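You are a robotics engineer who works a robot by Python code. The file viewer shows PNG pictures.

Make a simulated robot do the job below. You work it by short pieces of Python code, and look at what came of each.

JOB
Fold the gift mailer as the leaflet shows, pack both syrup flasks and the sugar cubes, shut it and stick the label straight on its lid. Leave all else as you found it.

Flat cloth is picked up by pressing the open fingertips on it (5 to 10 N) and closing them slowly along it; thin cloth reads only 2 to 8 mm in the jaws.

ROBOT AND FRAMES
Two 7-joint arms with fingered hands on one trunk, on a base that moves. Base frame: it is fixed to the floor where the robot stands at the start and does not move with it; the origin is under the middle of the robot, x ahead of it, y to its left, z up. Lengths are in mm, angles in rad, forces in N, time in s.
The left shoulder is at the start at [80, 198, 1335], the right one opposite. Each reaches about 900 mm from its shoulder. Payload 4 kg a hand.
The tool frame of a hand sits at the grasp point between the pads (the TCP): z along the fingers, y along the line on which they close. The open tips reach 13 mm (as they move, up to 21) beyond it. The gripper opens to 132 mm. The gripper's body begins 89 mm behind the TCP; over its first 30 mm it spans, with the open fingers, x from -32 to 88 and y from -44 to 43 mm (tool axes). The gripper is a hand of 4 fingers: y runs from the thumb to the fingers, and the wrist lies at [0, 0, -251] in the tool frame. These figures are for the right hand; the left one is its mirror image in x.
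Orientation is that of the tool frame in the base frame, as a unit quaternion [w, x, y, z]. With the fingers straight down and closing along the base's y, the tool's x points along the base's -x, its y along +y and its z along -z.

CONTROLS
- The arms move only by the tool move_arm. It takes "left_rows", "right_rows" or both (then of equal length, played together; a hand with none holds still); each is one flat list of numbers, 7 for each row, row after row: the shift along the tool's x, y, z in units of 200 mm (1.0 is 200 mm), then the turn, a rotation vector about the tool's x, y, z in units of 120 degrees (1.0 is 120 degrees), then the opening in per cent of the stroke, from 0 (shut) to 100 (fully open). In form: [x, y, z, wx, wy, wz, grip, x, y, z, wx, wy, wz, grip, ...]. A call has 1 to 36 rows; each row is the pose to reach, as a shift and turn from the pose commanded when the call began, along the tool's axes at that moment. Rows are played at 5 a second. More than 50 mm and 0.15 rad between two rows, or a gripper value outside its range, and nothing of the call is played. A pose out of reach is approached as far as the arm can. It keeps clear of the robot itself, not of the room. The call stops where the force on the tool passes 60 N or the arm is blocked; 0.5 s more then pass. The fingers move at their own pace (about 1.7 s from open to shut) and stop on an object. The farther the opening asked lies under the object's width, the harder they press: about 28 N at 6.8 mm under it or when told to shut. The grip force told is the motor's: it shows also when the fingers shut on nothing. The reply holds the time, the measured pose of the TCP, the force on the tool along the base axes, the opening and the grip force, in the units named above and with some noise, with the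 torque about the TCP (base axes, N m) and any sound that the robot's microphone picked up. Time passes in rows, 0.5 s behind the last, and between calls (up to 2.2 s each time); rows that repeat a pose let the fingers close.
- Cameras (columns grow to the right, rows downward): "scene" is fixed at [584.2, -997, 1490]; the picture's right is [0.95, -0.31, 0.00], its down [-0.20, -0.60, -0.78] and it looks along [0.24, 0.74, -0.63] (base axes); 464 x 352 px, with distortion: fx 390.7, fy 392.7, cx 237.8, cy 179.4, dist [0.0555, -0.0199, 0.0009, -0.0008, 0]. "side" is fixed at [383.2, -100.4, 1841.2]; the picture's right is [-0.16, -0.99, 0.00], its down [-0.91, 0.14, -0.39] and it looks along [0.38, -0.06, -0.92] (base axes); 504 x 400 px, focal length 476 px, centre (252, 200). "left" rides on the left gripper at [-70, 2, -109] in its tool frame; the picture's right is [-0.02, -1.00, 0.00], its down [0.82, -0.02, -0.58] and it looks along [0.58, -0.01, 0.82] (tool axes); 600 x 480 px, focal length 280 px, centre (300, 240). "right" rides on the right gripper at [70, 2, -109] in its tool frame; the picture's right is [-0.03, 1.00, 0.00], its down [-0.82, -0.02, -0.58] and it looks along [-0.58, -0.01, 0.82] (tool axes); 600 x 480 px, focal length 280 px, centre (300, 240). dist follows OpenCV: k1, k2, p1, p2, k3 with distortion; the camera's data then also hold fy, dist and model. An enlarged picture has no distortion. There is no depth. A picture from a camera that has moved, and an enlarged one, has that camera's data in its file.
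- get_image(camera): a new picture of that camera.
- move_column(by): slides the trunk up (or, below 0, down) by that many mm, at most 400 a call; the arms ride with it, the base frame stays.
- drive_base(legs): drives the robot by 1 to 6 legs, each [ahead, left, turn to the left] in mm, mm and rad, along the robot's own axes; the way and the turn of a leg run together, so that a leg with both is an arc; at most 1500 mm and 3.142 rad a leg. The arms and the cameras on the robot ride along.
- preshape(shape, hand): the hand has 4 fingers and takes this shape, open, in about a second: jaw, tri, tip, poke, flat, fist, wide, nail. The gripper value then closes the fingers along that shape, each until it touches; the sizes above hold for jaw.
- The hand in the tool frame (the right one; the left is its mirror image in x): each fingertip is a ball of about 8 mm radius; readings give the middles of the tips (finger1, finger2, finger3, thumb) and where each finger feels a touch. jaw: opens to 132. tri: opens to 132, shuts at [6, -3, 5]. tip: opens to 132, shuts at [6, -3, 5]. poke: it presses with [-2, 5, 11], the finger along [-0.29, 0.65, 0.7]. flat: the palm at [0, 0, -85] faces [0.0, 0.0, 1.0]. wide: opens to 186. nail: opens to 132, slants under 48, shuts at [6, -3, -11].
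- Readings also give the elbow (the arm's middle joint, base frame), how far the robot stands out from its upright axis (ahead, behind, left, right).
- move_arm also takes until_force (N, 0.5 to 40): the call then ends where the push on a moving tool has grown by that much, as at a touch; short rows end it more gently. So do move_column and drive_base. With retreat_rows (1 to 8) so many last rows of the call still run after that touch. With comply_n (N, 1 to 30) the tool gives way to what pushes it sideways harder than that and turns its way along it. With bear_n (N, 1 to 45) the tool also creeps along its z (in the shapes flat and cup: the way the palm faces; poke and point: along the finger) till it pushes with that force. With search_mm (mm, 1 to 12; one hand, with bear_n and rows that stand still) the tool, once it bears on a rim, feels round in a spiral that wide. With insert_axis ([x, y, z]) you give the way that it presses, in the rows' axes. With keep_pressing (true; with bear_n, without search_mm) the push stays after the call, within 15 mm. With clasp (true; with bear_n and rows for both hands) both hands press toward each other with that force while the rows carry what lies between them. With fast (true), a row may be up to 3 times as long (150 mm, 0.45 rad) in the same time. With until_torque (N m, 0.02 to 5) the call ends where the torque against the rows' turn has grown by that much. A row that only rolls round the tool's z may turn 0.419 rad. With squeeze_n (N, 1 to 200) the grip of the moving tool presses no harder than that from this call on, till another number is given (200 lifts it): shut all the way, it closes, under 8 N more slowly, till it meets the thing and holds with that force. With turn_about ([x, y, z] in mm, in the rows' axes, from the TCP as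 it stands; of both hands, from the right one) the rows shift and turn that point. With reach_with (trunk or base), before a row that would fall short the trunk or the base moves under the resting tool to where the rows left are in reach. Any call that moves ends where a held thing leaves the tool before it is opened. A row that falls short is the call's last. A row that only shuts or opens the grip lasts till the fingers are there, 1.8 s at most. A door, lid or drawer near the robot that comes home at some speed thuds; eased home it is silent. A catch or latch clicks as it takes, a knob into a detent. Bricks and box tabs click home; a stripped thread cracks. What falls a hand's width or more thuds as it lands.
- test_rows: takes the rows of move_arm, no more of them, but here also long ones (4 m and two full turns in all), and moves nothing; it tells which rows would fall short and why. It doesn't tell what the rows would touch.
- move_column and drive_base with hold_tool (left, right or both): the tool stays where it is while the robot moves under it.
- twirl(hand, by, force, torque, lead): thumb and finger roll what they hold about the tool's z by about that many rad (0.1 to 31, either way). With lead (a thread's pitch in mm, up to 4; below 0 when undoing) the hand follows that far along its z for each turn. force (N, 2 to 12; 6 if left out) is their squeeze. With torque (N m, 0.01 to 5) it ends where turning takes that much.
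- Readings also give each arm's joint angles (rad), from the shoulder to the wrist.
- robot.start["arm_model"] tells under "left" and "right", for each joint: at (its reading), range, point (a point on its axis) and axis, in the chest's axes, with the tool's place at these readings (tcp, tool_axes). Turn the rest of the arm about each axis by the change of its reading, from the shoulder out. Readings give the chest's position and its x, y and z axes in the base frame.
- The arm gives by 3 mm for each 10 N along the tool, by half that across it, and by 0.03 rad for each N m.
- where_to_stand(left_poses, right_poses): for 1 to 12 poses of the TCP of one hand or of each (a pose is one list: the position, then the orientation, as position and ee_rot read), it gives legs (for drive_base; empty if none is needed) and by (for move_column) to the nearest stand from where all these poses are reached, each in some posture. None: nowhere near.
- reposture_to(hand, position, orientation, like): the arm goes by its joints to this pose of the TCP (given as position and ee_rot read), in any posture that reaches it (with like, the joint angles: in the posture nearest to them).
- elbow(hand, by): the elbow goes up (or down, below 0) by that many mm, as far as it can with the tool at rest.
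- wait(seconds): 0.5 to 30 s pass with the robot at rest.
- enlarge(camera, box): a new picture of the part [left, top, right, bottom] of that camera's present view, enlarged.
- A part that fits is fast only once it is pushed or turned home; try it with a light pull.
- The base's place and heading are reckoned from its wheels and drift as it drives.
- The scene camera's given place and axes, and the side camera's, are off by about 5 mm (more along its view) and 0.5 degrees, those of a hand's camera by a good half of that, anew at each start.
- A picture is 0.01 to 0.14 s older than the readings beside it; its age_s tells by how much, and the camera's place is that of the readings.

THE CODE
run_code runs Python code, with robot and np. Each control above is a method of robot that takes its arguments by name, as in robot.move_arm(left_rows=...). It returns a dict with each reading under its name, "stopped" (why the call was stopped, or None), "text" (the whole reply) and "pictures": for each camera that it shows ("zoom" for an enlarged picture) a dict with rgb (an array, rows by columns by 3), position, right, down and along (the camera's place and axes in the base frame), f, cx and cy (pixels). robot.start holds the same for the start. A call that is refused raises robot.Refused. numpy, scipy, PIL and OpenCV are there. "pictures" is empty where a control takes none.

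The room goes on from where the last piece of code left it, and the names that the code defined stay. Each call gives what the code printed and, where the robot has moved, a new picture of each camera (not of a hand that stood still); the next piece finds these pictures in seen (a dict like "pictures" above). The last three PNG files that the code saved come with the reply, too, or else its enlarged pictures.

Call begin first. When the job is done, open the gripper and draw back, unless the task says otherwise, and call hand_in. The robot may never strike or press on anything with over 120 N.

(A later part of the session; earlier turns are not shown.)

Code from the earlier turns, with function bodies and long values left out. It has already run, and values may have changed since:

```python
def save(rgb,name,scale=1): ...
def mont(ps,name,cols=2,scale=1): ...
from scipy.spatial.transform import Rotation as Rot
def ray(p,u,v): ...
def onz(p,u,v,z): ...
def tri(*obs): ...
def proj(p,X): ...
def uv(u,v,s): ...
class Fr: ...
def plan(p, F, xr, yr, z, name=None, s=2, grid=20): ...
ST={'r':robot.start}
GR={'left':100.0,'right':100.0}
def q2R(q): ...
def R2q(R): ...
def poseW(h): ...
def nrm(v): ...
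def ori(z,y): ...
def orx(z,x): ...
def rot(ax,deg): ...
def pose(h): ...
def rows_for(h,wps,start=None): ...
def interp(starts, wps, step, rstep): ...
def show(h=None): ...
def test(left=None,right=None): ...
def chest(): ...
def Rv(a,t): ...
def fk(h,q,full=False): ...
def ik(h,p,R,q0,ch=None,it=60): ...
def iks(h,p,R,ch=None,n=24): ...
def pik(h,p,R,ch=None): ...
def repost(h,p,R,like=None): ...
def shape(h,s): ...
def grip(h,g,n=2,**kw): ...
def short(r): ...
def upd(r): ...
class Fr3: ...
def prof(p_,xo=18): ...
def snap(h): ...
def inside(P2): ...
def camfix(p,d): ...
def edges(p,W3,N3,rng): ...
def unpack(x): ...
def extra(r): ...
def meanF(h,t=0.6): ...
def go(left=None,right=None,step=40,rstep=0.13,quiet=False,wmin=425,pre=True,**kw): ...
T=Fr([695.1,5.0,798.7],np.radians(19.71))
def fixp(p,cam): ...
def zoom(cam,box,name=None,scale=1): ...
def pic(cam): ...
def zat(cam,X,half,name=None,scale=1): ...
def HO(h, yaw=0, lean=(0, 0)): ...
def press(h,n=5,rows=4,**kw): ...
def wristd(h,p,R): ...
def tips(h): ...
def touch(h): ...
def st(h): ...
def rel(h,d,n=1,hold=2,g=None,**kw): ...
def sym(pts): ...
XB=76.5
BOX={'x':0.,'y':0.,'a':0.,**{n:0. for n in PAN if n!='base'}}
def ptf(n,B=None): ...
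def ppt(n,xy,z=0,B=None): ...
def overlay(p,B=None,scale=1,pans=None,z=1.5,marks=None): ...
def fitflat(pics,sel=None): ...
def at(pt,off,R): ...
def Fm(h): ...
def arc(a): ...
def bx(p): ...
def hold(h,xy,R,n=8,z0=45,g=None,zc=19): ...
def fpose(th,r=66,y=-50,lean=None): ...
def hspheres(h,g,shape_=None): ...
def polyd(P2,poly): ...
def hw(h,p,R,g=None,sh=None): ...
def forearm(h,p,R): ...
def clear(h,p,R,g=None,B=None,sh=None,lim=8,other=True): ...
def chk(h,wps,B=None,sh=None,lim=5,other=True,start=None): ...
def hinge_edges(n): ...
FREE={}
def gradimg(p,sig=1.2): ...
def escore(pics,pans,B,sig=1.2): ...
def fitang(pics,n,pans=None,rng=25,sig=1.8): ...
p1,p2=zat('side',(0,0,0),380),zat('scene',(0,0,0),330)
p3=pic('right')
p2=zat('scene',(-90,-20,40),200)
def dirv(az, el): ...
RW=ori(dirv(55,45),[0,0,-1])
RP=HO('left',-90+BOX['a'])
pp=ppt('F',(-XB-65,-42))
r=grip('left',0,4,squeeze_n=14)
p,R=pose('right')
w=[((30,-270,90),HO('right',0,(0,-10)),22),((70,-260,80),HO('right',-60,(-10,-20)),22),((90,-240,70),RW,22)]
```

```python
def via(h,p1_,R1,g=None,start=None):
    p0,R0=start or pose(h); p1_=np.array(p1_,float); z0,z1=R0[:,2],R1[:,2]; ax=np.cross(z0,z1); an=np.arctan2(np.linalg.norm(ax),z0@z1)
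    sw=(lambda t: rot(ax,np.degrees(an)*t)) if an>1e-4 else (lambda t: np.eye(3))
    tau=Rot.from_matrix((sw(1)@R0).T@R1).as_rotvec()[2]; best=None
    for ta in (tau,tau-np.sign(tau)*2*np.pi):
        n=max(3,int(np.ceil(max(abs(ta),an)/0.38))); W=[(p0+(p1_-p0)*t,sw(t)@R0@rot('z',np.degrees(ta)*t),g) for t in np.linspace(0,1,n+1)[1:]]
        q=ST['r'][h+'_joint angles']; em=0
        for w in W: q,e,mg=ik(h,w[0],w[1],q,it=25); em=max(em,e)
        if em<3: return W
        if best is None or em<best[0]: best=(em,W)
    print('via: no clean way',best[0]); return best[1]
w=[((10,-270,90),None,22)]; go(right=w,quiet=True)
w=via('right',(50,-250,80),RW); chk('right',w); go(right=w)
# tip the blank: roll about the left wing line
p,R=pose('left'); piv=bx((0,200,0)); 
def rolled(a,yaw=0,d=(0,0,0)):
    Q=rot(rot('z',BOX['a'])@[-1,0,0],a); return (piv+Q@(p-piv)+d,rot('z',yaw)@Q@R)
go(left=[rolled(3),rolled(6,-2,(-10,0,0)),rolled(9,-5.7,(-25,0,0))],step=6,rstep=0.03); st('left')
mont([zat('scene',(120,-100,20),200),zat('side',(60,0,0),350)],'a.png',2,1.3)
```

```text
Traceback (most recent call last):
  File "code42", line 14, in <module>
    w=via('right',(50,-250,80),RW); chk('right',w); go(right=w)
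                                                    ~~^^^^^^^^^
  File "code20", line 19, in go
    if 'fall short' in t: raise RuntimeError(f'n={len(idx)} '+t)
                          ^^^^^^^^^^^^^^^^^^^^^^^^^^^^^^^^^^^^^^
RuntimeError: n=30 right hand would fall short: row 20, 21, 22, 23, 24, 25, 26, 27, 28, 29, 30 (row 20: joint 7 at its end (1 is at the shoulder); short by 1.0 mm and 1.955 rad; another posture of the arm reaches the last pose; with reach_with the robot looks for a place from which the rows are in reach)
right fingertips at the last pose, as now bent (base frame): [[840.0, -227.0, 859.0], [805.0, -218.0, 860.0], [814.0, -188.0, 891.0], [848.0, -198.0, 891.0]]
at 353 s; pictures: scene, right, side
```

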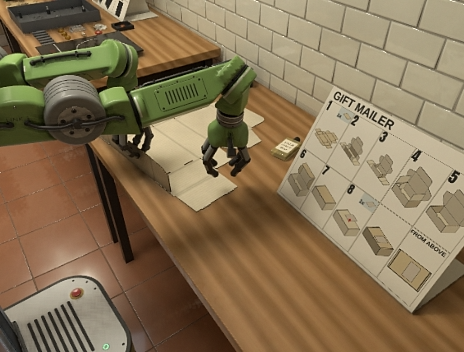

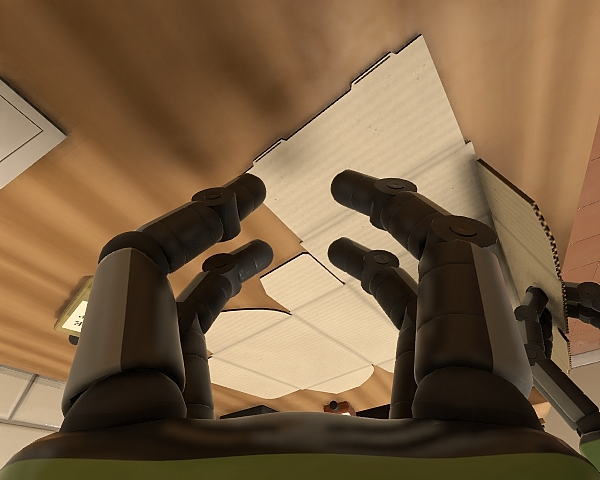

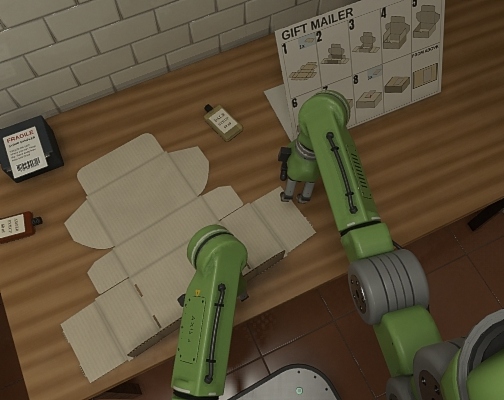

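```python
def rows_for(h,wps,start=None):
    p0,R0=start or pose(h); out=[]; prev=np.zeros(3)
    for p,R,g in wps:
        v=Rot.from_matrix(R0.T@R).as_rotvec(); n=np.linalg.norm(v)
        if n>1.5:
            v2=v*(1-2*np.pi/n)
            if np.linalg.norm(v2-prev)<np.linalg.norm(v-prev): v=v2
        prev=v
        out+=list(R0.T@(np.array(p)-p0)/200)+list(v/np.radians(120))+[float(np.clip(g,0,100))]
    return [float(x) for x in out]
def go(left=None,right=None,step=40,rstep=0.12,quiet=False,wmin=410,pre=True,**kw):
    wps={}
    for h,w in (('left',left),('right',right)):
        if w is not None: wps[h]=[w] if isinstance(w,tuple) else list(w)
    if len(wps)==2:
        n=max(len(v) for v in wps.values())
        for h in wps: wps[h]+= [(None,)]*(n-len(wps[h]))
    path=interp({h:(*pose(h),GR[h]) for h in wps},wps,step,rstep); big=False
    for h in path:
        d0=wristd(h,*pose(h)); d=[wristd(h,p,R) for p,R,g in path[h]]
        if min(d)<min(wmin,d0-3): raise RuntimeError(f'{h} wrist too near {min(d):.0f}')
        R0=pose(h)[1]; big|=max(Rot.from_matrix(R0.T@R).magnitude() for p,R,g in path[h])>2.3
    n=len(next(iter(path.values()))); nc=int(np.ceil(n/(19 if big else 36))); per=int(np.ceil(n/nc)); i=0
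    if pre:
        idx=sorted(set(np.linspace(0,n-1,min(n,30)).round().astype(int)))
        t=robot.test_rows(**{h+'_rows':rows_for(h,[path[h][k] for k in idx]) for h in path})['text']
        if 'fall short' in t: raise RuntimeError(f'n={len(idx)} '+t.split('; with reach_with')[0])
    while i<n:
        a={h+'_rows':rows_for(h,path[h][i:i+per]) for h in path}
        r=upd(robot.move_arm(**a,**kw)); extra(r)
        for h in path: GR[h]=path[h][min(n,i+per)-1][2]
        i+=per
        if r['stopped'] or short(r): break
    bad=short(r) or (r['stopped'] and 'as much as was asked' not in r['stopped'])
    if not quiet or bad:
        for h in path: show(h)
    if bad: raise RuntimeError('short/stopped')
    return r
w=via('right',(50,-250,85),RW); chk('right',w); go(right=w)
p,R=pose('left'); piv=bx((0,200,0)); 
def rolled(a,yaw=0,d=(0,0,0)):
    Q=rot(rot('z',BOX['a'])@[-1,0,0],a); return (piv+Q@(p-piv)+d,rot('z',yaw)@Q@R)
go(right=((60,-270,130),RW),quiet=True)
go(left=[rolled(3),rolled(6,-2,(-10,0,0)),rolled(9,-5.7,(-25,0,0))],step=6,rstep=0.03); st('left')
mont([zat('scene',(120,-100,20),200),zat('side',(60,0,0),350)],'a.png',2,1.3)
```

```text
R [  51.5 -252.5   83.9] z [0.41, 0.58, -0.71] y [-0.41, -0.58, -0.71] F [-0.2 -0.  -0.6] w 28.1 gf 0.0 q [0.48, -0.22, 1.61, 0.02, 1.28, -1.62, 2.05]
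L [-146.8  -29.9  104.1] z [-0.0, -0.16, -0.99] y [-1.0, 0.0, 0.0] F [0.4 0.2 0.1] w 0.2 gf 13.4 q [-0.56, -0.71, 1.62, 0.96, 0.93, -2.22, -1.76]
L [-146.8  -29.9  104.1] F [0.4 0.2 0.1] w 0.2 touch [[-19.1, 3.0, 5.3], [18.2, 2.3, 4.7], [18.7, -2.2, 5.4], [-18.2, -0.5, 4.4]]
at 369 s; pictures: scene, right, left, side, a.png
```

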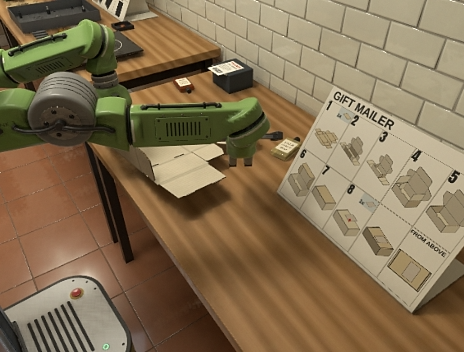

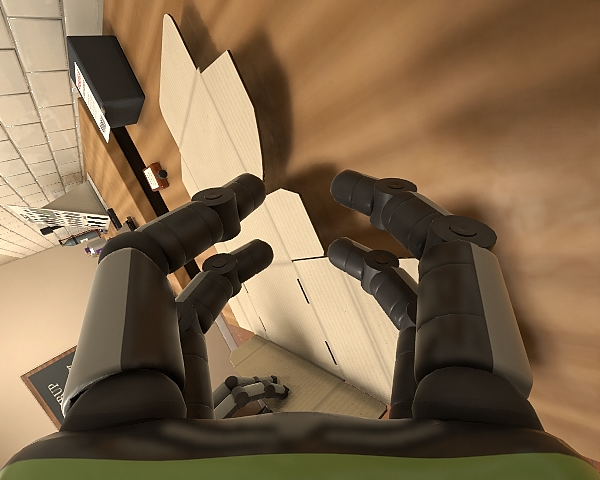

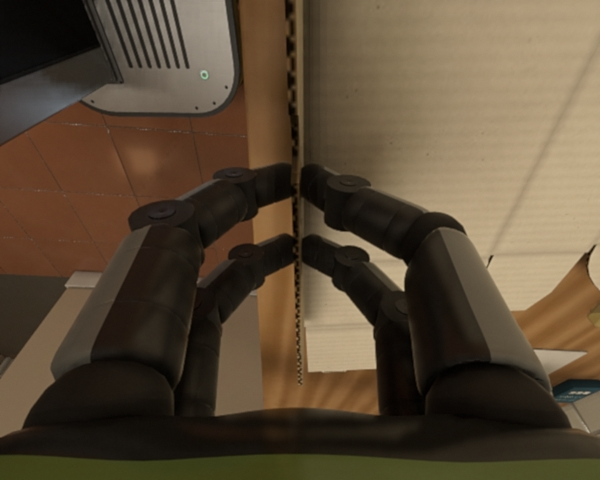

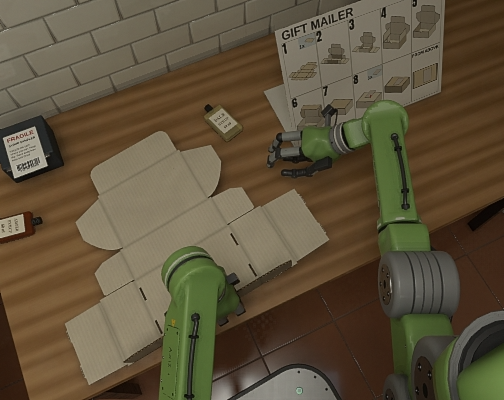

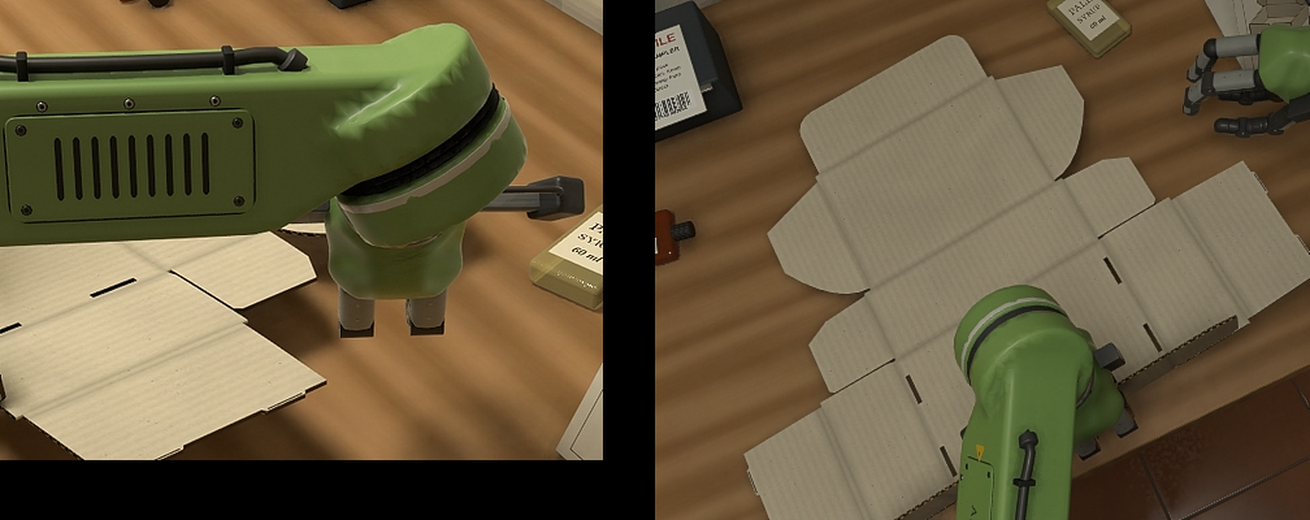

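```python
pa=zat('side',(60,0,0),350); pb=pic('right')
for nm,a,b in (('A',(405,65),(228,51)),('B',(428,101),(254,108)),('earc',(474,157),(298,194)),('earc2',(499,203),(324,252))):
    X,e=tri((pa,*uv(*a,1.3)),(pb,*b)); print(nm,T.l(X),e)
pc=zoom('right',[150,0,400,200],'a.png')
```

```text
A [ 209.1 -167.1   42.2] [0.1, 0.1]
B [ 157.4 -169.1   44. ] [0.4, 0.4]
earc [  73.9 -180.8   48.8] [0.7, 0.7]
earc2 [  16.5 -179.2   48.1] [1.1, 1.1]
at 369 s; pictures: a.png
```

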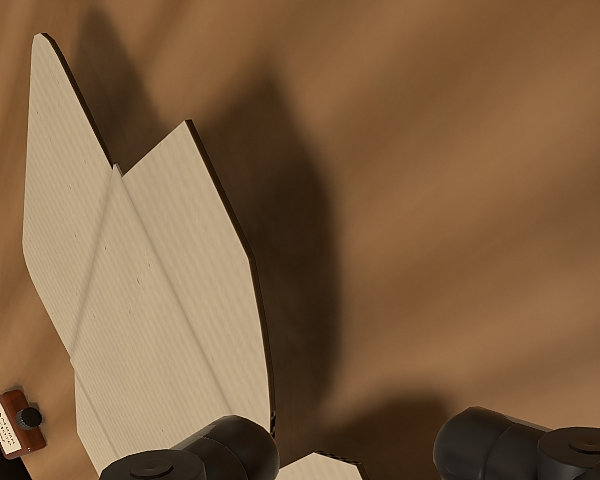

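```python
r=upd(robot.move_column(by=-55,hold_tool='both')); extra(r); print(chest()[0]); show()
def RWf(az,el): return ori(dirv(az,el),[0,0,-1])
R1=RWf(60,25); tg=np.array([176,-137,41.])
a0=tg-np.r_[dirv(60,0)*75]
w=[((110,-230,90),RWf(58,35),16),(a0+[0,0,2],R1,16)]
go(right=w); print(tips('right'))
mont([pic('right'),zat('side',(150,-150,40),120)],'a.png',2)
```

```text
[-518.6   -5.6  450.3]
L [-146.9  -29.9  103.7] z [-0.0, -0.16, -0.99] y [-1.0, 0.0, 0.0] F [0.5 0.6 0. ] w 0.2 gf 13.6 q [-0.57, -0.68, 1.66, 1.02, 1.12, -2.48, -1.56]
R [  59.4 -268.8  130.2] z [0.4, 0.58, -0.71] y [-0.4, -0.58, -0.71] F [-0.  -0.4  0.3] w 28.1 gf 0.1 q [0.5, -0.18, 1.66, 0.21, 1.4, -1.92, 2.36]
R [ 139.4 -198.5   40.1] z [0.46, 0.78, -0.42] y [-0.21, -0.37, -0.91] F [ 0.3  1.2 -0.6] w 20.9 gf 0.1 q [0.4, 0.25, 0.86, 0.28, 1.65, -1.64, 1.94]
[[ 153.6 -210.7   21.1]
 [ 122.9 -191.6   21.6]
 [ 130.2 -178.6   53.7]
 [ 161.6 -196.6   54.4]]
at 372 s; pictures: scene, right, side, a.png
```

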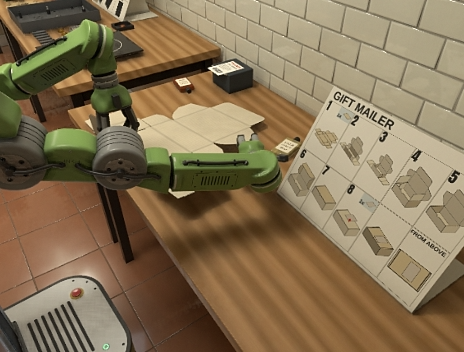

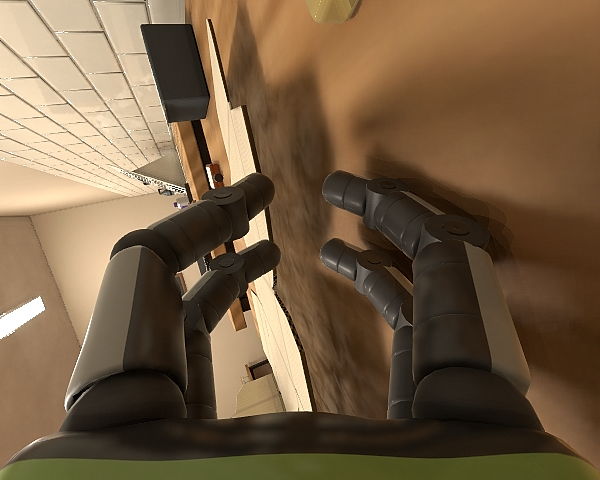

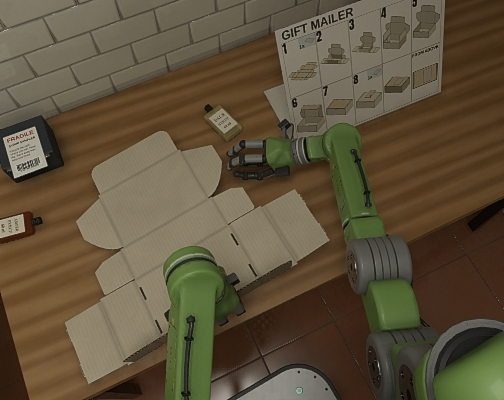

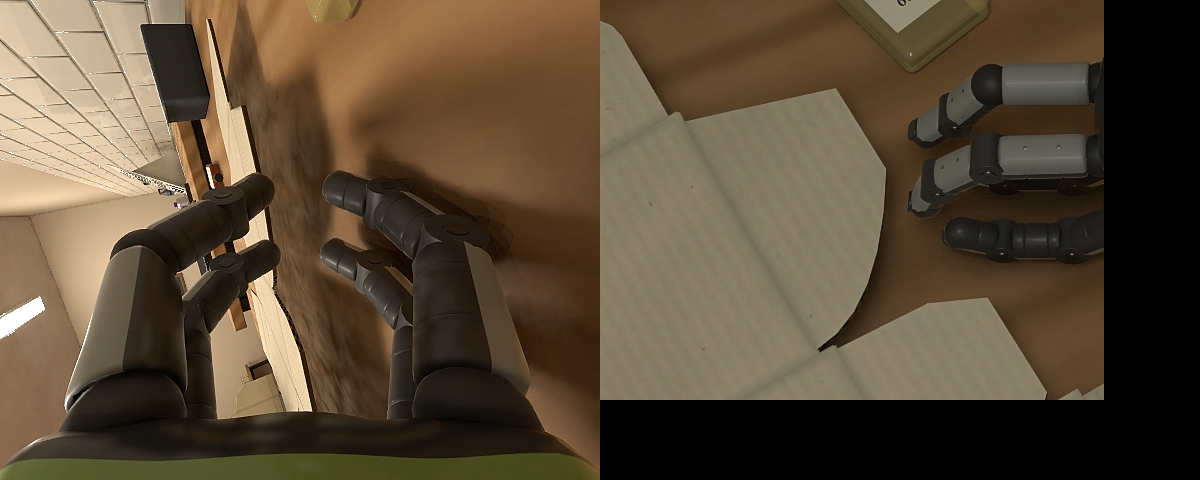

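```python
p,R=pose('right')
go(right=[(p+[0,2,5],R1),((174,-134,45),R1)],step=8); print(tips('right'),touch('right'))
ims=[pic('right')]
pl,Rl_=pose('left')
RP0=HO('left',-90)
w=[((-146,-36,86),rot('x',-4.5)@RP0),((-146,-40,68.5),RP0)]
go(left=w,step=5,rstep=0.03); st('left'); st('right')
r=grip('left',25,4,squeeze_n=14)
p,R=pose('left'); go(left=(p+[0,0,45],R),quiet=True)
BOX.update(x=-68,y=5,a=0,B=10)
p1,p2=zat('side',(0,0,0),380),zat('scene',(0,0,0),330); fitflat([p1,p2],lambda M:np.abs(M[:,0])<77)
fitang([p1,p2],'B',['eBL','eBR'],rng=12);fitang([p1,p2],'lid',['wL','tuck'],rng=15)
mont([overlay(p1,scale=1.3),overlay(pic('right'))],'a.png',2)
```

```text
R [ 172.  -137.2   47.6] z [0.46, 0.78, -0.42] y [-0.21, -0.37, -0.91] F [-0.3  0.  -1.1] w 20.9 gf 0.0 q [0.27, 0.31, 0.81, 0.28, 1.6, -1.49, 1.94]
[[ 186.2 -149.4   28.6]
 [ 155.5 -130.3   29.1]
 [ 162.8 -117.3   61.2]
 [ 194.2 -135.3   61.9]] None
L [-144.3  -38.4   67.3] z [0.0, -0.0, -1.0] y [-1.0, -0.0, -0.0] F [ 0.1 -0.4 -1.3] w 0.2 gf 14.1 q [-0.68, -0.52, 1.56, 0.92, 1.02, -2.55, -1.45]
L [-144.3  -38.4   67.3] F [ 0.1 -0.4 -1.3] w 0.2 touch [[-19.3, 3.7, 4.7], [18.2, 2.8, 3.7], [19.7, -0.8, 5.2], [-18.2, 0.0, 4.9]]
R [ 173.8 -137.    46.9] F [ 0.2  1.  -1. ] w 20.5 touch [None, [-19.0, 12.9, 2.3], None, None]
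fit [-62.52, 3.88, 1.85] 56 0.26
B 20.5 q 1.2; lid -15.0 q 2.9;
at 379 s; pictures: scene, right, left, side, a.png
```

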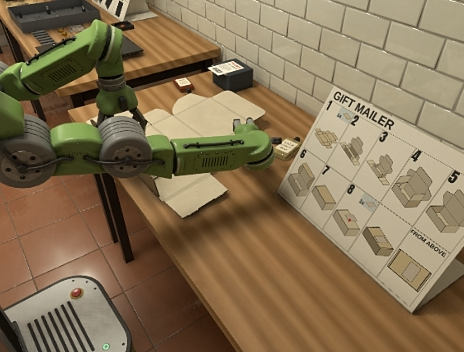

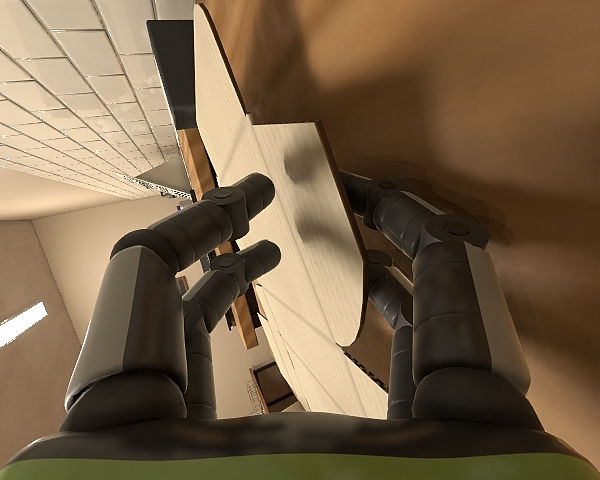

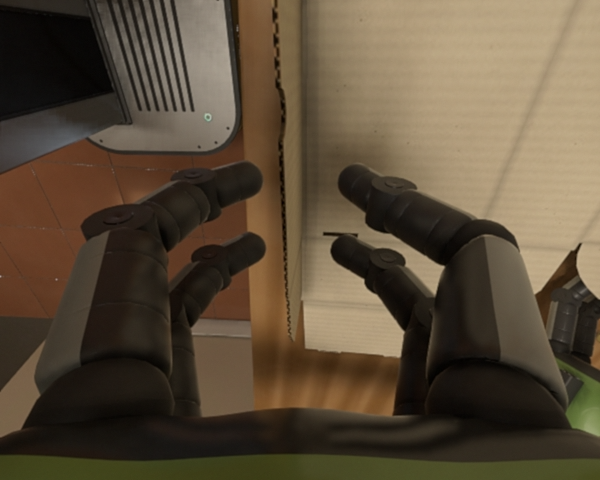

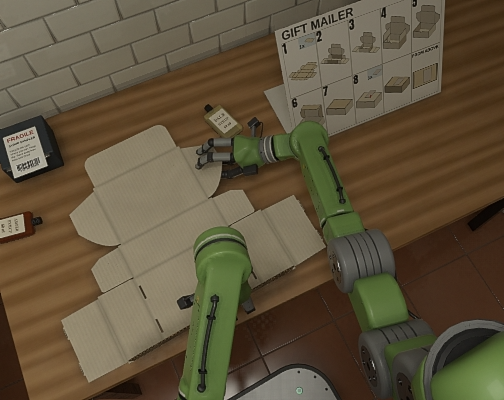

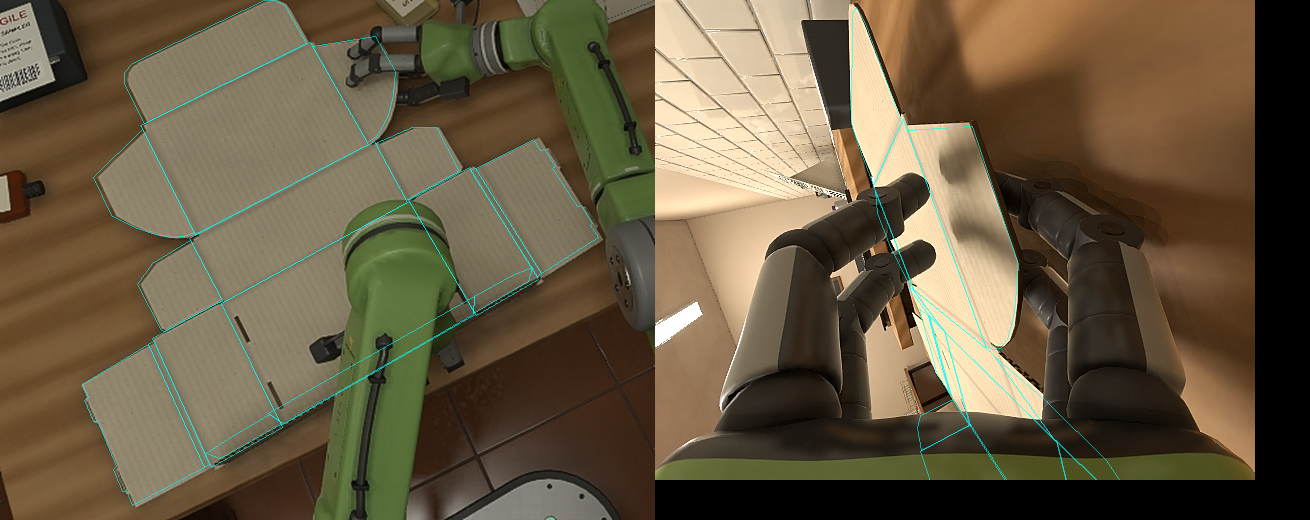

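```python
BOX.update(x=-65,y=5,a=1,B=10,lid=0)
RH=HO('left',0,(0,0))
p,R=pose('left')
w=via('left',bx((-10,5,115)),RH,90)+[(bx((-10,5,50)),RH,90)]
chk('left',w); go(left=w,quiet=True)
P_=bx((-10,5,0))
go(left=(P_+[0,0,22],RH),step=5,quiet=True)
go(left=(P_+[0,0,10],RH),step=1.5,until_force=4,quiet=True); press('left',15,rows=6); st('left'); st('right')
p1,p2=zat('side',(0,0,0),380),zat('scene',(0,0,0),330); fitflat([p1,p2],lambda M:np.abs(M[:,0])<77)
p3=pic('right');p4=pic('left')
fitang([p1,p2,p4],'B',['eBL','eBR'],rng=12);fitang([p1,p2,p4],'lid',['wL','tuck'],rng=15);fitang([p1,p3],'wR');fitang([p1,p2],'F',['F','eFL','eFR'])
mont([overlay(p1,scale=1.3),overlay(p3)],'a.png',2)
```

```text
STOPPED: stopped in row 6 (left hand): the force on the tool changed by as much as was asked; the commanded pose now lies on the row's line, as far along as the tool got
L [-74.4   9.2  17.2] z [0.01, -0.0, -1.0] y [-0.0, -1.0, 0.0] F [-0.7  0.2 12.9] w 118.8 gf 0.1 q [-0.47, -0.32, 1.31, 0.89, 0.9, -2.39, -0.21]
L [-74.4   9.2  17.2] F [-1.1  0.3 12.2] w 118.8 touch [[-19.8, 72.9, 12.1], [16.7, 72.9, 13.3], [17.1, -72.1, 12.8], [-19.7, -72.5, 11.9]]
R [ 173.8 -137.2   46. ] F [ 0.3 -0.3 -1.8] w 20.5 touch [None, [-20.3, 12.7, 1.7], None, None]
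fit [-66.09, 1.41, 1.68] 138 0.27
B 10.5 q 1.1; lid 4.0 q 2.1; wR 6.5 q 1.5; F 89.5 q 1.9;
at 388 s; pictures: scene, left, side, a.png
```

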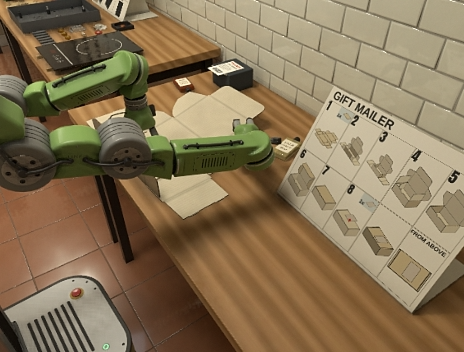

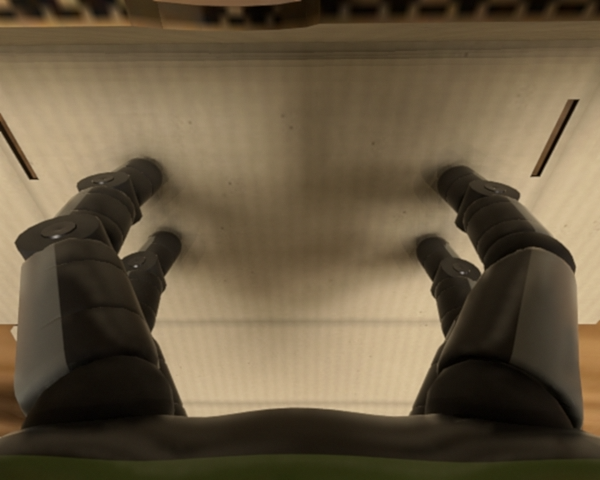

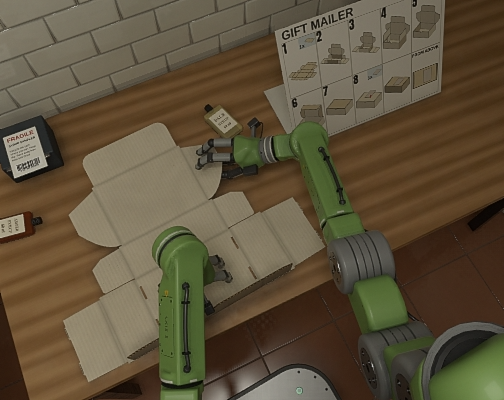

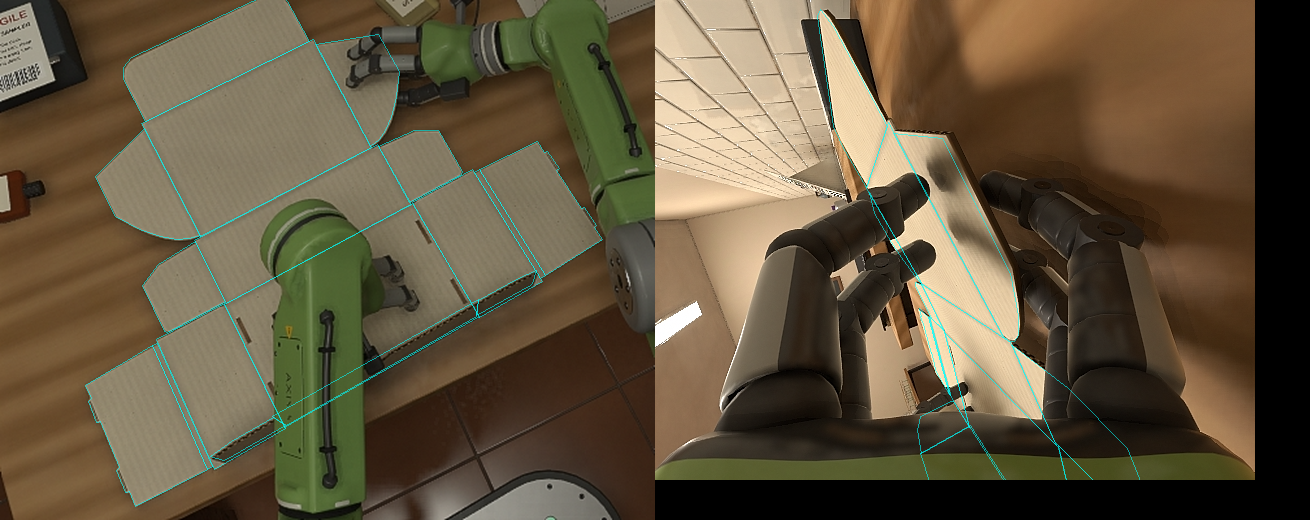

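```python
def bpose(phi,s=165,y=-116,az=None,el=None):
    az=np.interp(phi,[15,30,90,140],[60,68,82,90]) if az is None else az; el=np.interp(phi,[15,30,90],[25,15,10]) if el is None else el
    Q=rot('z',BOX['a'])@rot('y',-phi)
    return bx((XB,0,1.6))+Q@[s,y,0],Q@RWf(az,el)
for ph in (22,30,50,70,85):
    print(ph,bpose(ph)[0],clear('right',*bpose(ph),B=dict(BOX,B=ph-6,lid=8,wR=8)),round(wristd('right',*bpose(ph))),clear('left',*pose('left'),B=dict(BOX,B=ph-6,lid=10),other=False))
go(right=[bpose(22,y=-130),bpose(30,y=-120)],step=10,quiet=True); print(meanF('right'),touch('right'))
go(right=[bpose(t) for t in (36,43,50)],step=12,quiet=True); print(meanF('right'),touch('right'))
go(right=[bpose(t) for t in (57,64,71,78,85)],step=12); print(meanF('right'),touch('right'))
BOX.update(B=78,lid=10,wR=10)
p1,p2=zat('side',(0,0,100),380),zat('scene',(0,0,120),330); p3=pic('right');p4=pic('left')
fitang([p1,p2,p3,p4],'B',['eBL','eBR'],rng=15);fitang([p1,p2,p3,p4],'lid',['wL','tuck'],rng=20);fitang([p1,p2,p3],'wR')
mont([overlay(p1,scale=1.3),overlay(p2,scale=1.3)],'a.png',2)
```

```text
22 [ 166.7 -107.8   63.4] {'lid': (3, 'dist+'), 'wR': (3, 'dist+')} 594 {'base': (0, 'dist-'), 'table': (4, 'dist-')}
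30 [ 156.6 -108.1   84.1] {'lid': (3, 'dist+'), 'wR': (3, 'dist+')} 610 {'base': (0, 'dist-'), 'table': (4, 'dist-')}
50 [ 119.8 -109.2  128. ] {'lid': (3, 'dist+'), 'wR': (3, 'dist+')} 590 {'base': (0, 'dist-'), 'table': (4, 'dist-')}
70 [  70.2 -110.6  156.6] {'lid': (3, 'dist+'), 'wR': (3, 'dist+')} 565 {'base': (0, 'dist-'), 'table': (4, 'dist-')}
85 [  28.2 -111.9  166. ] {'lid': (3, 'dist+'), 'wR': (3, 'dist+')} 543 {'base': (0, 'dist-'), 'table': (4, 'dist-')}
[ 1.  -1.6 -2.5] [[18.6, 12.1, 5.0], [-19.7, 11.7, 3.0], None, None]
[ 1.9 -0.8 -1. ] [[18.0, 11.6, 3.4], [-18.0, 12.8, 3.1], None, None]
R [  30.9 -114.1  166.6] z [0.17, 0.98, 0.14] y [0.98, -0.15, -0.12] F [1.3 0.9 0.2] w 20.1 gf 0.1 q [0.36, 0.02, 0.8, 0.75, 2.48, -2.18, 0.91]
[ 1.4  0.3 -0.4] [[17.9, 10.4, 4.1], [-17.6, 12.7, 3.9], None, None]
B 76.5 q 1.2; lid 8.5 q 2.6; wR 2.0 q 2.4;
at 396 s; pictures: scene, right, side, a.png
```

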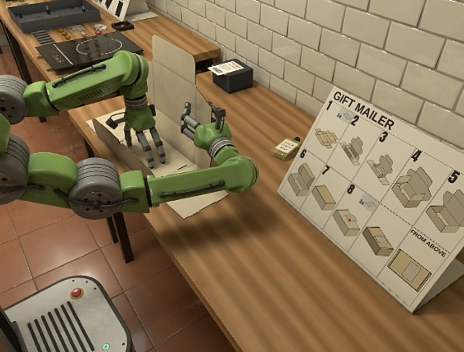

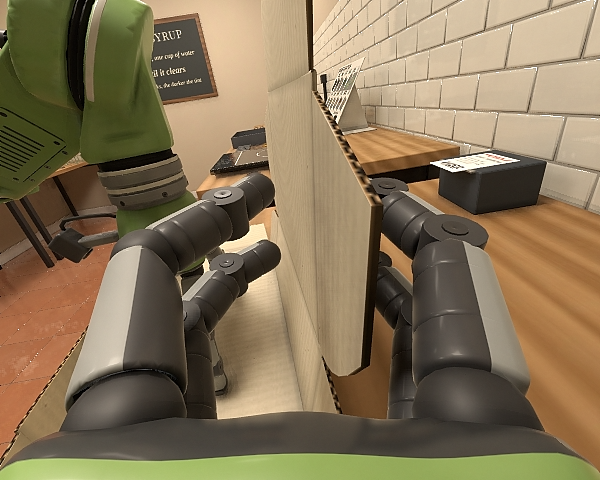

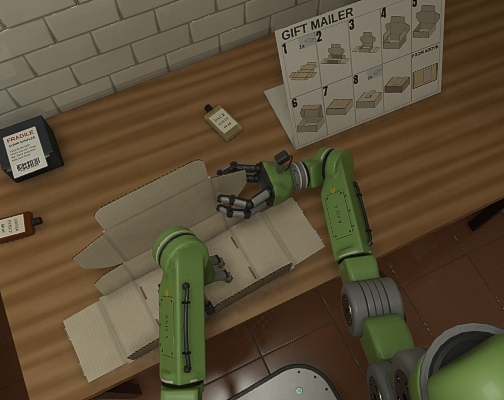

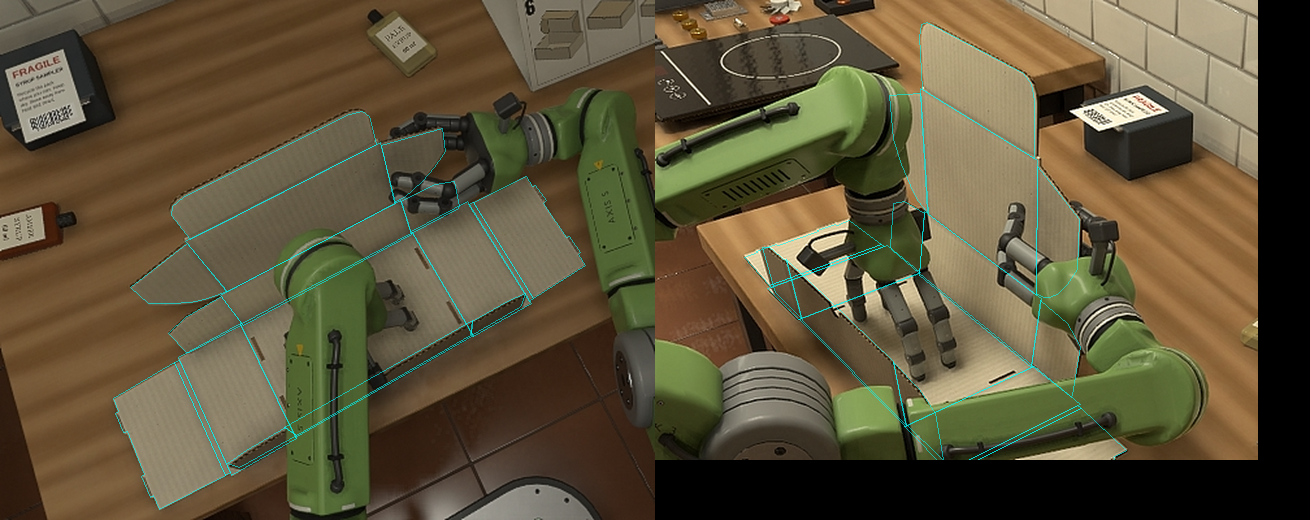

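```python
r=upd(robot.drive_base(legs=[[-70,0,0]],hold_tool='both')); extra(r); print(chest()[0]); show()
go(right=[bpose(t,s=150,az=80) for t in (78,72)],step=10,quiet=True); print(meanF('right'),touch('right'))
BOX.update(B=66,lid=5)
p,R=pose('left')
RH2=HO('left',-90+BOX['a'],(0,4))
w=[(p+[0,0,30],R,60),(p+[-10,20,100],R,60),(bx((-10,150,125)),HO('left',-45),60),(bx((0,245,110)),RH2,66),(bx((0,245,30)),RH2,66)]
chk('left',w)
for ph in (90,110,125,136): print(ph,clear('left',*w[-1],B=dict(BOX,B=ph-8,lid=10),other=False,lim=20))
```

```text
[-589.8   -6.8  424.9]
L [-72.8   8.8  16.6] z [0.01, -0.0, -1.0] y [-0.0, -1.0, 0.0] F [-0.5 -1.2 13.1] w 118.9 gf 0.2 q [-0.4, 0.0, 1.16, 0.67, 0.84, -2.31, -0.33]
R [  30.8 -112.6  166.5] z [0.17, 0.98, 0.14] y [0.98, -0.15, -0.12] F [ 1.5 -0.5  0.2] w 20.4 gf 0.0 q [0.31, 0.39, 0.56, 0.5, 2.43, -2.13, 0.76]
[ 0.3  0.4 -0.2] [[19.6, 11.4, 4.5], None, None, None]
90 {'iL': (12, 'dist-'), 'table': (15, 'dist-')}
110 {'wL': (20, 'back'), 'iL': (12, 'dist-'), 'table': (15, 'dist-')}
125 {'wL': (15, 'back'), 'iL': (12, 'dist-'), 'table': (15, 'dist-')}
136 {'iL': (12, 'dist-'), 'table': (15, 'dist-')}
at 400 s; pictures: scene, right, side
```

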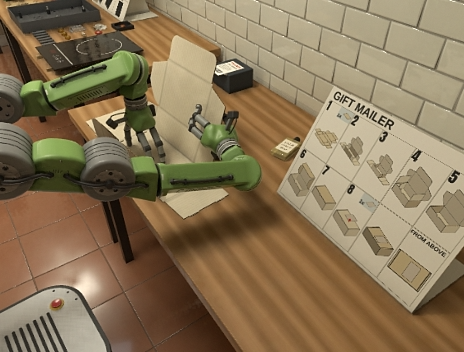

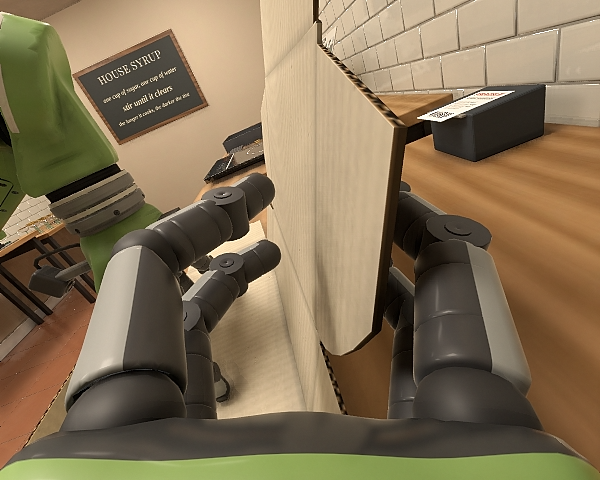

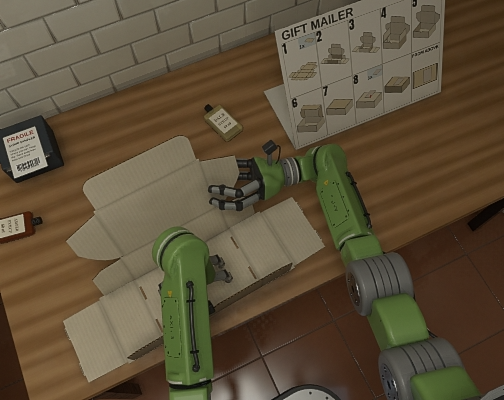

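```python
go(left=w,quiet=True)
P_=bx((0,245,0))
go(left=(P_+[0,0,22],RH2),step=5,quiet=True)
go(left=(P_+[0,0,10],RH2),step=1.5,until_force=4,quiet=True); press('left',22,rows=7); st('left'); st('right')
p1,p2=zat('side',(0,0,0),380),zat('scene',(0,0,0),330); fitflat([p1,p2],lambda M:np.abs(M[:,0])<77)
def bp2(phi,s=150): return bpose(phi,s=s,y=-114,az=np.interp(phi,[72,90,136],[80,88,106]),el=np.interp(phi,[72,136],[10,5]))
q=ST['r']['right_joint angles']
for ph in (80,90,105,120,136):
    q,e,m=ik('right',*bp2(ph),q); print(ph,bp2(ph)[0],clear('right',*bp2(ph),B=dict(BOX,B=ph-6,lid=8,wR=2)),round(wristd('right',*bp2(ph))),np.round(q,2),round(e))
test(right=[bp2(t) for t in (80,90,105,120,136)]);
```

```text
STOPPED: stopped in row 3 (left hand): the force on the tool changed by as much as was asked; the commanded pose now lies on the row's line, as far along as the tool got
L [-71.7 243.8  18.8] z [-0.0, -0.05, -1.0] y [-1.0, -0.03, 0.0] F [-1.5  0.5 21.6] w 86.9 gf 0.0 q [0.14, -0.1, 1.12, 0.88, 1.03, -2.48, -2.27]
L [-71.7 243.8  18.8] F [-0.6  0.6 17.9] w 86.9 touch [[-22.6, 55.9, 13.1], None, None, [-22.5, -56.1, 12.7]]
R [  61.8 -110.1  146. ] F [ 0.2  0.1 -0.2] w 20.5 touch [[20.4, 11.7, 5.3], None, None, None]
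fit [-73.92, 5.78, 0.77] 31 1.67
80 [  30.1 -106.8  149.3] {'lid': (2, 'dist+'), 'wR': (2, 'dist+')} 598 [ 0.3  0.4  0.3  0.7  2.4 -2.1  0.9] 0
90 [   4.1 -107.2  151.6] {'lid': (2, 'dist+'), 'wR': (2, 'dist+')} 576 [ 0.3  0.3  0.4  0.9  2.4 -2.2  0.8] 0
105 [ -34.7 -107.7  146.5] {'lid': (3, 'dist+'), 'wR': (2, 'dist+')} 540 [ 0.3  0.1  0.5  1.   2.4 -2.2  0.6] 0
120 [ -70.9 -108.2  131.5] {'lid': (3, 'dist+'), 'wR': (2, 'dist+')} 503 [ 0.4 -0.   0.7  1.1  2.3 -2.2  0.4] 0
136 [-103.8 -108.6  105.8] {'F': (1, 'mid-'), 'lid': (3, 'dist+'), 'eFR': (1, 'mid-'), 'wR': (2, 'dist+')} 471 [ 0.4 -0.2  0.7  1.3  2.2 -2.2  0.1] 0
every row is in reach
right fingertips at the last pose, as now bent (base frame): [[633.0, -122.0, 928.0], [660.0, -123.0, 905.0], [635.0, -129.0, 877.0], [609.0, -128.0, 901.0]]
at 408 s; pictures: scene, left, side, 502_zoom.png, 503_zoom.png
```

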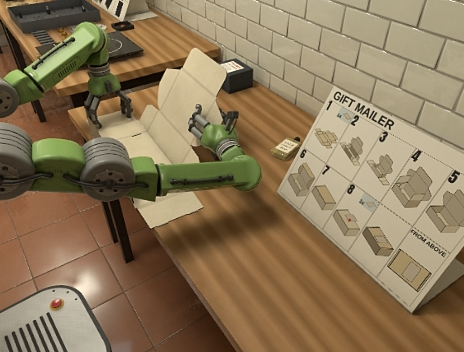

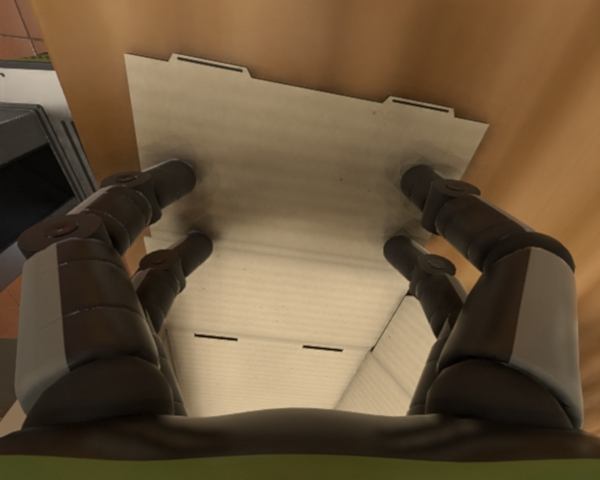

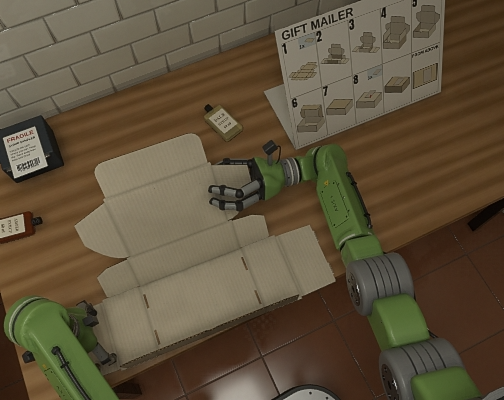

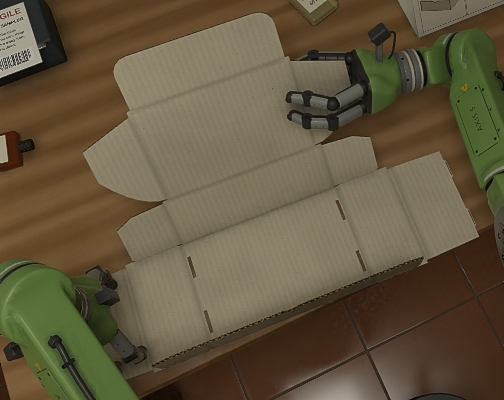

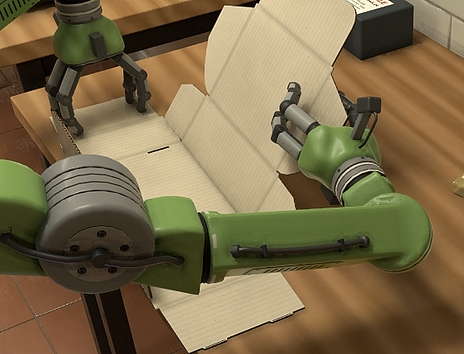

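```python
sp=[];stg=[]
for sx in (1,-1):
    for sy in (1,-1):
        for dy in (111.3,116):
            for x_ in np.arange(26,55,2.): sp.append((sx*x_,sy*dy)); stg.append((1,0))
        for x_ in (24.5,55.8):
            for dy in np.arange(112,116,0.7): sp.append((sx*x_,sy*dy)); stg.append((0,1))
FREE['base']=(np.array(sp),np.array(stg,float))
from scipy.optimize import minimize
def fitpar(pics,keys,pans,rng,n=300,sigs=(4,2,1.2),seed=0):
    x0=np.array([BOX[k_] for k_ in keys]); rg=np.random.default_rng(seed); rng=np.array(rng,float)*np.ones(len(keys))
    f=lambda x,sig:-escore(pics,pans,dict(BOX,**dict(zip(keys,x))),sig)
    C=np.r_[[x0],x0+rg.uniform(-1,1,(n,len(keys)))*rng]; sc=np.array([f(x,sigs[0]) for x in C]); out=[]
    for x in C[np.argsort(sc)[:4]]:
        for sig in sigs: x=minimize(f,x,args=(sig,),method='Nelder-Mead',options=dict(initial_simplex=np.r_[[x],x+np.diag(np.minimum(rng*0.1,1)*sig)],xatol=0.1,fatol=0.01)).x
        out.append((f(x,sigs[-1]),x))
    s_,x=min(out,key=lambda o:o[0]); BOX.update({k_:round(float(v),2) for k_,v in zip(keys,x)}); print({k_:BOX[k_] for k_ in keys},round(-s_,1))
BOX.update(x=-95,y=0,a=-7,B=55)
fitpar([p1,p2],['x','y','a'],['base','oL','iL','oR','iR'],[25,15,6],n=600)
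p3=pic('right');p4=pic('left')
fitpar([p1,p2],['B','lid'],['eBL','eBR','wL','tuck'],[20,15])
mont([overlay(p1,scale=1.3),overlay(p4)],'a.png',2)
```

```text
{'x': -102.41, 'y': 10.74, 'a': -6.49} 46.1
{'B': 52.59, 'lid': 1.78} 27.8
at 408 s; pictures: a.png
```

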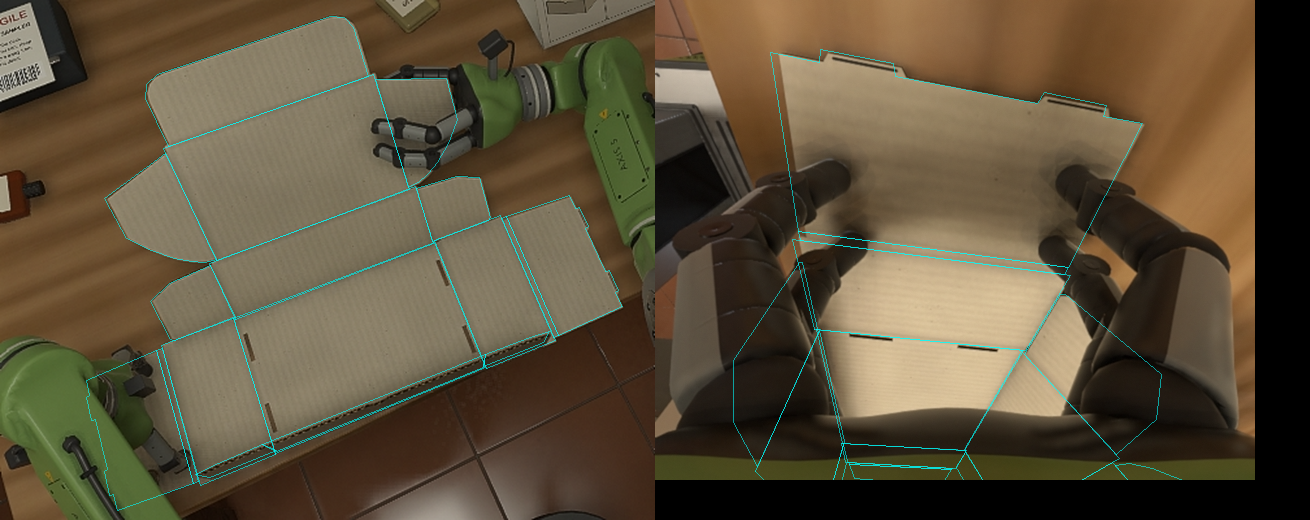

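```python
press('left',30,rows=6)
def bp2(phi): return bpose(phi,s=np.interp(phi,[55,105,130],[178,170,130]),y=np.interp(phi,[55,80],[-104,-112]),az=np.interp(phi,[55,90,136],[80,86,95]),el=np.interp(phi,[55,136],[10,6]))
q=ST['r']['right_joint angles']
for ph in (60,80,95,110,120,130,136):
    q,e,m=ik('right',*bp2(ph),q); print(ph,bp2(ph)[0],clear('right',*bp2(ph),B=dict(BOX,B=ph-6,lid=8,wR=2)),round(wristd('right',*bp2(ph))),np.round(q,2),round(e))
go(right=[bp2(t) for t in (60,70,80,90,100,110)],step=12); print(meanF('right'),touch('right'))
BOX.update(B=103,lid=10)
def look(X=None,half=330):
    X=bx((20,0,70)) if X is None else X
    return zat('side',X,half*1.1),zat('scene',X,half)
p1,p2=look()
fitpar([p1,p2],['x','y','a'],['base','oL','iL','oR','iR'],[12,8,4]); fitpar([p1,p2],['B','lid'],['eBL','eBR','wL','tuck'],[15,12])
mont([overlay(p1,scale=1.3),overlay(p2,scale=1.3)],'a.png',2)
```

```text
L [-71.7 244.   19.1] z [-0.0, -0.04, -1.0] y [-1.0, -0.03, 0.0] F [-4.9  0.4 28.7] w 87.8 gf 0.0 q [0.14, -0.09, 1.12, 0.88, 1.02, -2.48, -2.26]
60 [  49.7 -112.8  155.1] {'lid': (3, 'dist+'), 'wR': (4, 'prox+')} 572 [ 0.3  0.3  0.6  0.8  2.2 -1.9  1.1] 0
80 [  -9.  -112.6  173. ] {'lid': (3, 'dist+'), 'wR': (3, 'dist+')} 529 [ 0.3  0.1  0.6  1.   2.3 -2.   1. ] 0
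95 [ -53.9 -107.5  172.5] {'lid': (3, 'dist+'), 'wR': (3, 'dist+')} 498 [ 0.4 -0.1  0.7  1.1  2.3 -2.   0.8] 0
110 [ -94.1 -102.9  153.8] {'lid': (3, 'dist+'), 'wR': (3, 'dist+')} 477 [ 0.4 -0.2  0.6  1.3  2.4 -2.1  0.6] 0
120 [-111.6 -100.9  128. ] {'lid': (2, 'dist+'), 'wR': (2, 'dist+')} 478 [ 0.4 -0.2  0.6  1.3  2.4 -2.1  0.4] 0
130 [-122.1  -99.7  101.2] {'lid': (1, 'dist+'), 'wR': (1, 'dist+')} 484 [ 0.4 -0.2  0.5  1.3  2.4 -2.1  0.1] 0
136 [-132.   -98.6   91.9] {'lid': (1, 'dist+'), 'eFR': (0, 'prox-'), 'wR': (1, 'dist+')} 482 [ 0.4 -0.2  0.5  1.4  2.3 -2.2  0. ] 0
R [ -92.1 -102.   153.4] z [0.24, 0.97, 0.05] y [0.91, -0.24, 0.34] F [ 0.8 -0.1  0.9] w 20.3 gf 0.0 q [0.39, -0.29, 0.9, 1.06, 2.35, -2.11, 0.48]
[ 0.5 -0.6  0.9] [[18.8, 10.7, 3.6], None, None, None]
{'x': -101.73, 'y': 10.96, 'a': -6.74} 42.4
{'B': 110.21, 'lid': 22.68} 18.8
at 415 s; pictures: scene, right, side, a.png
```

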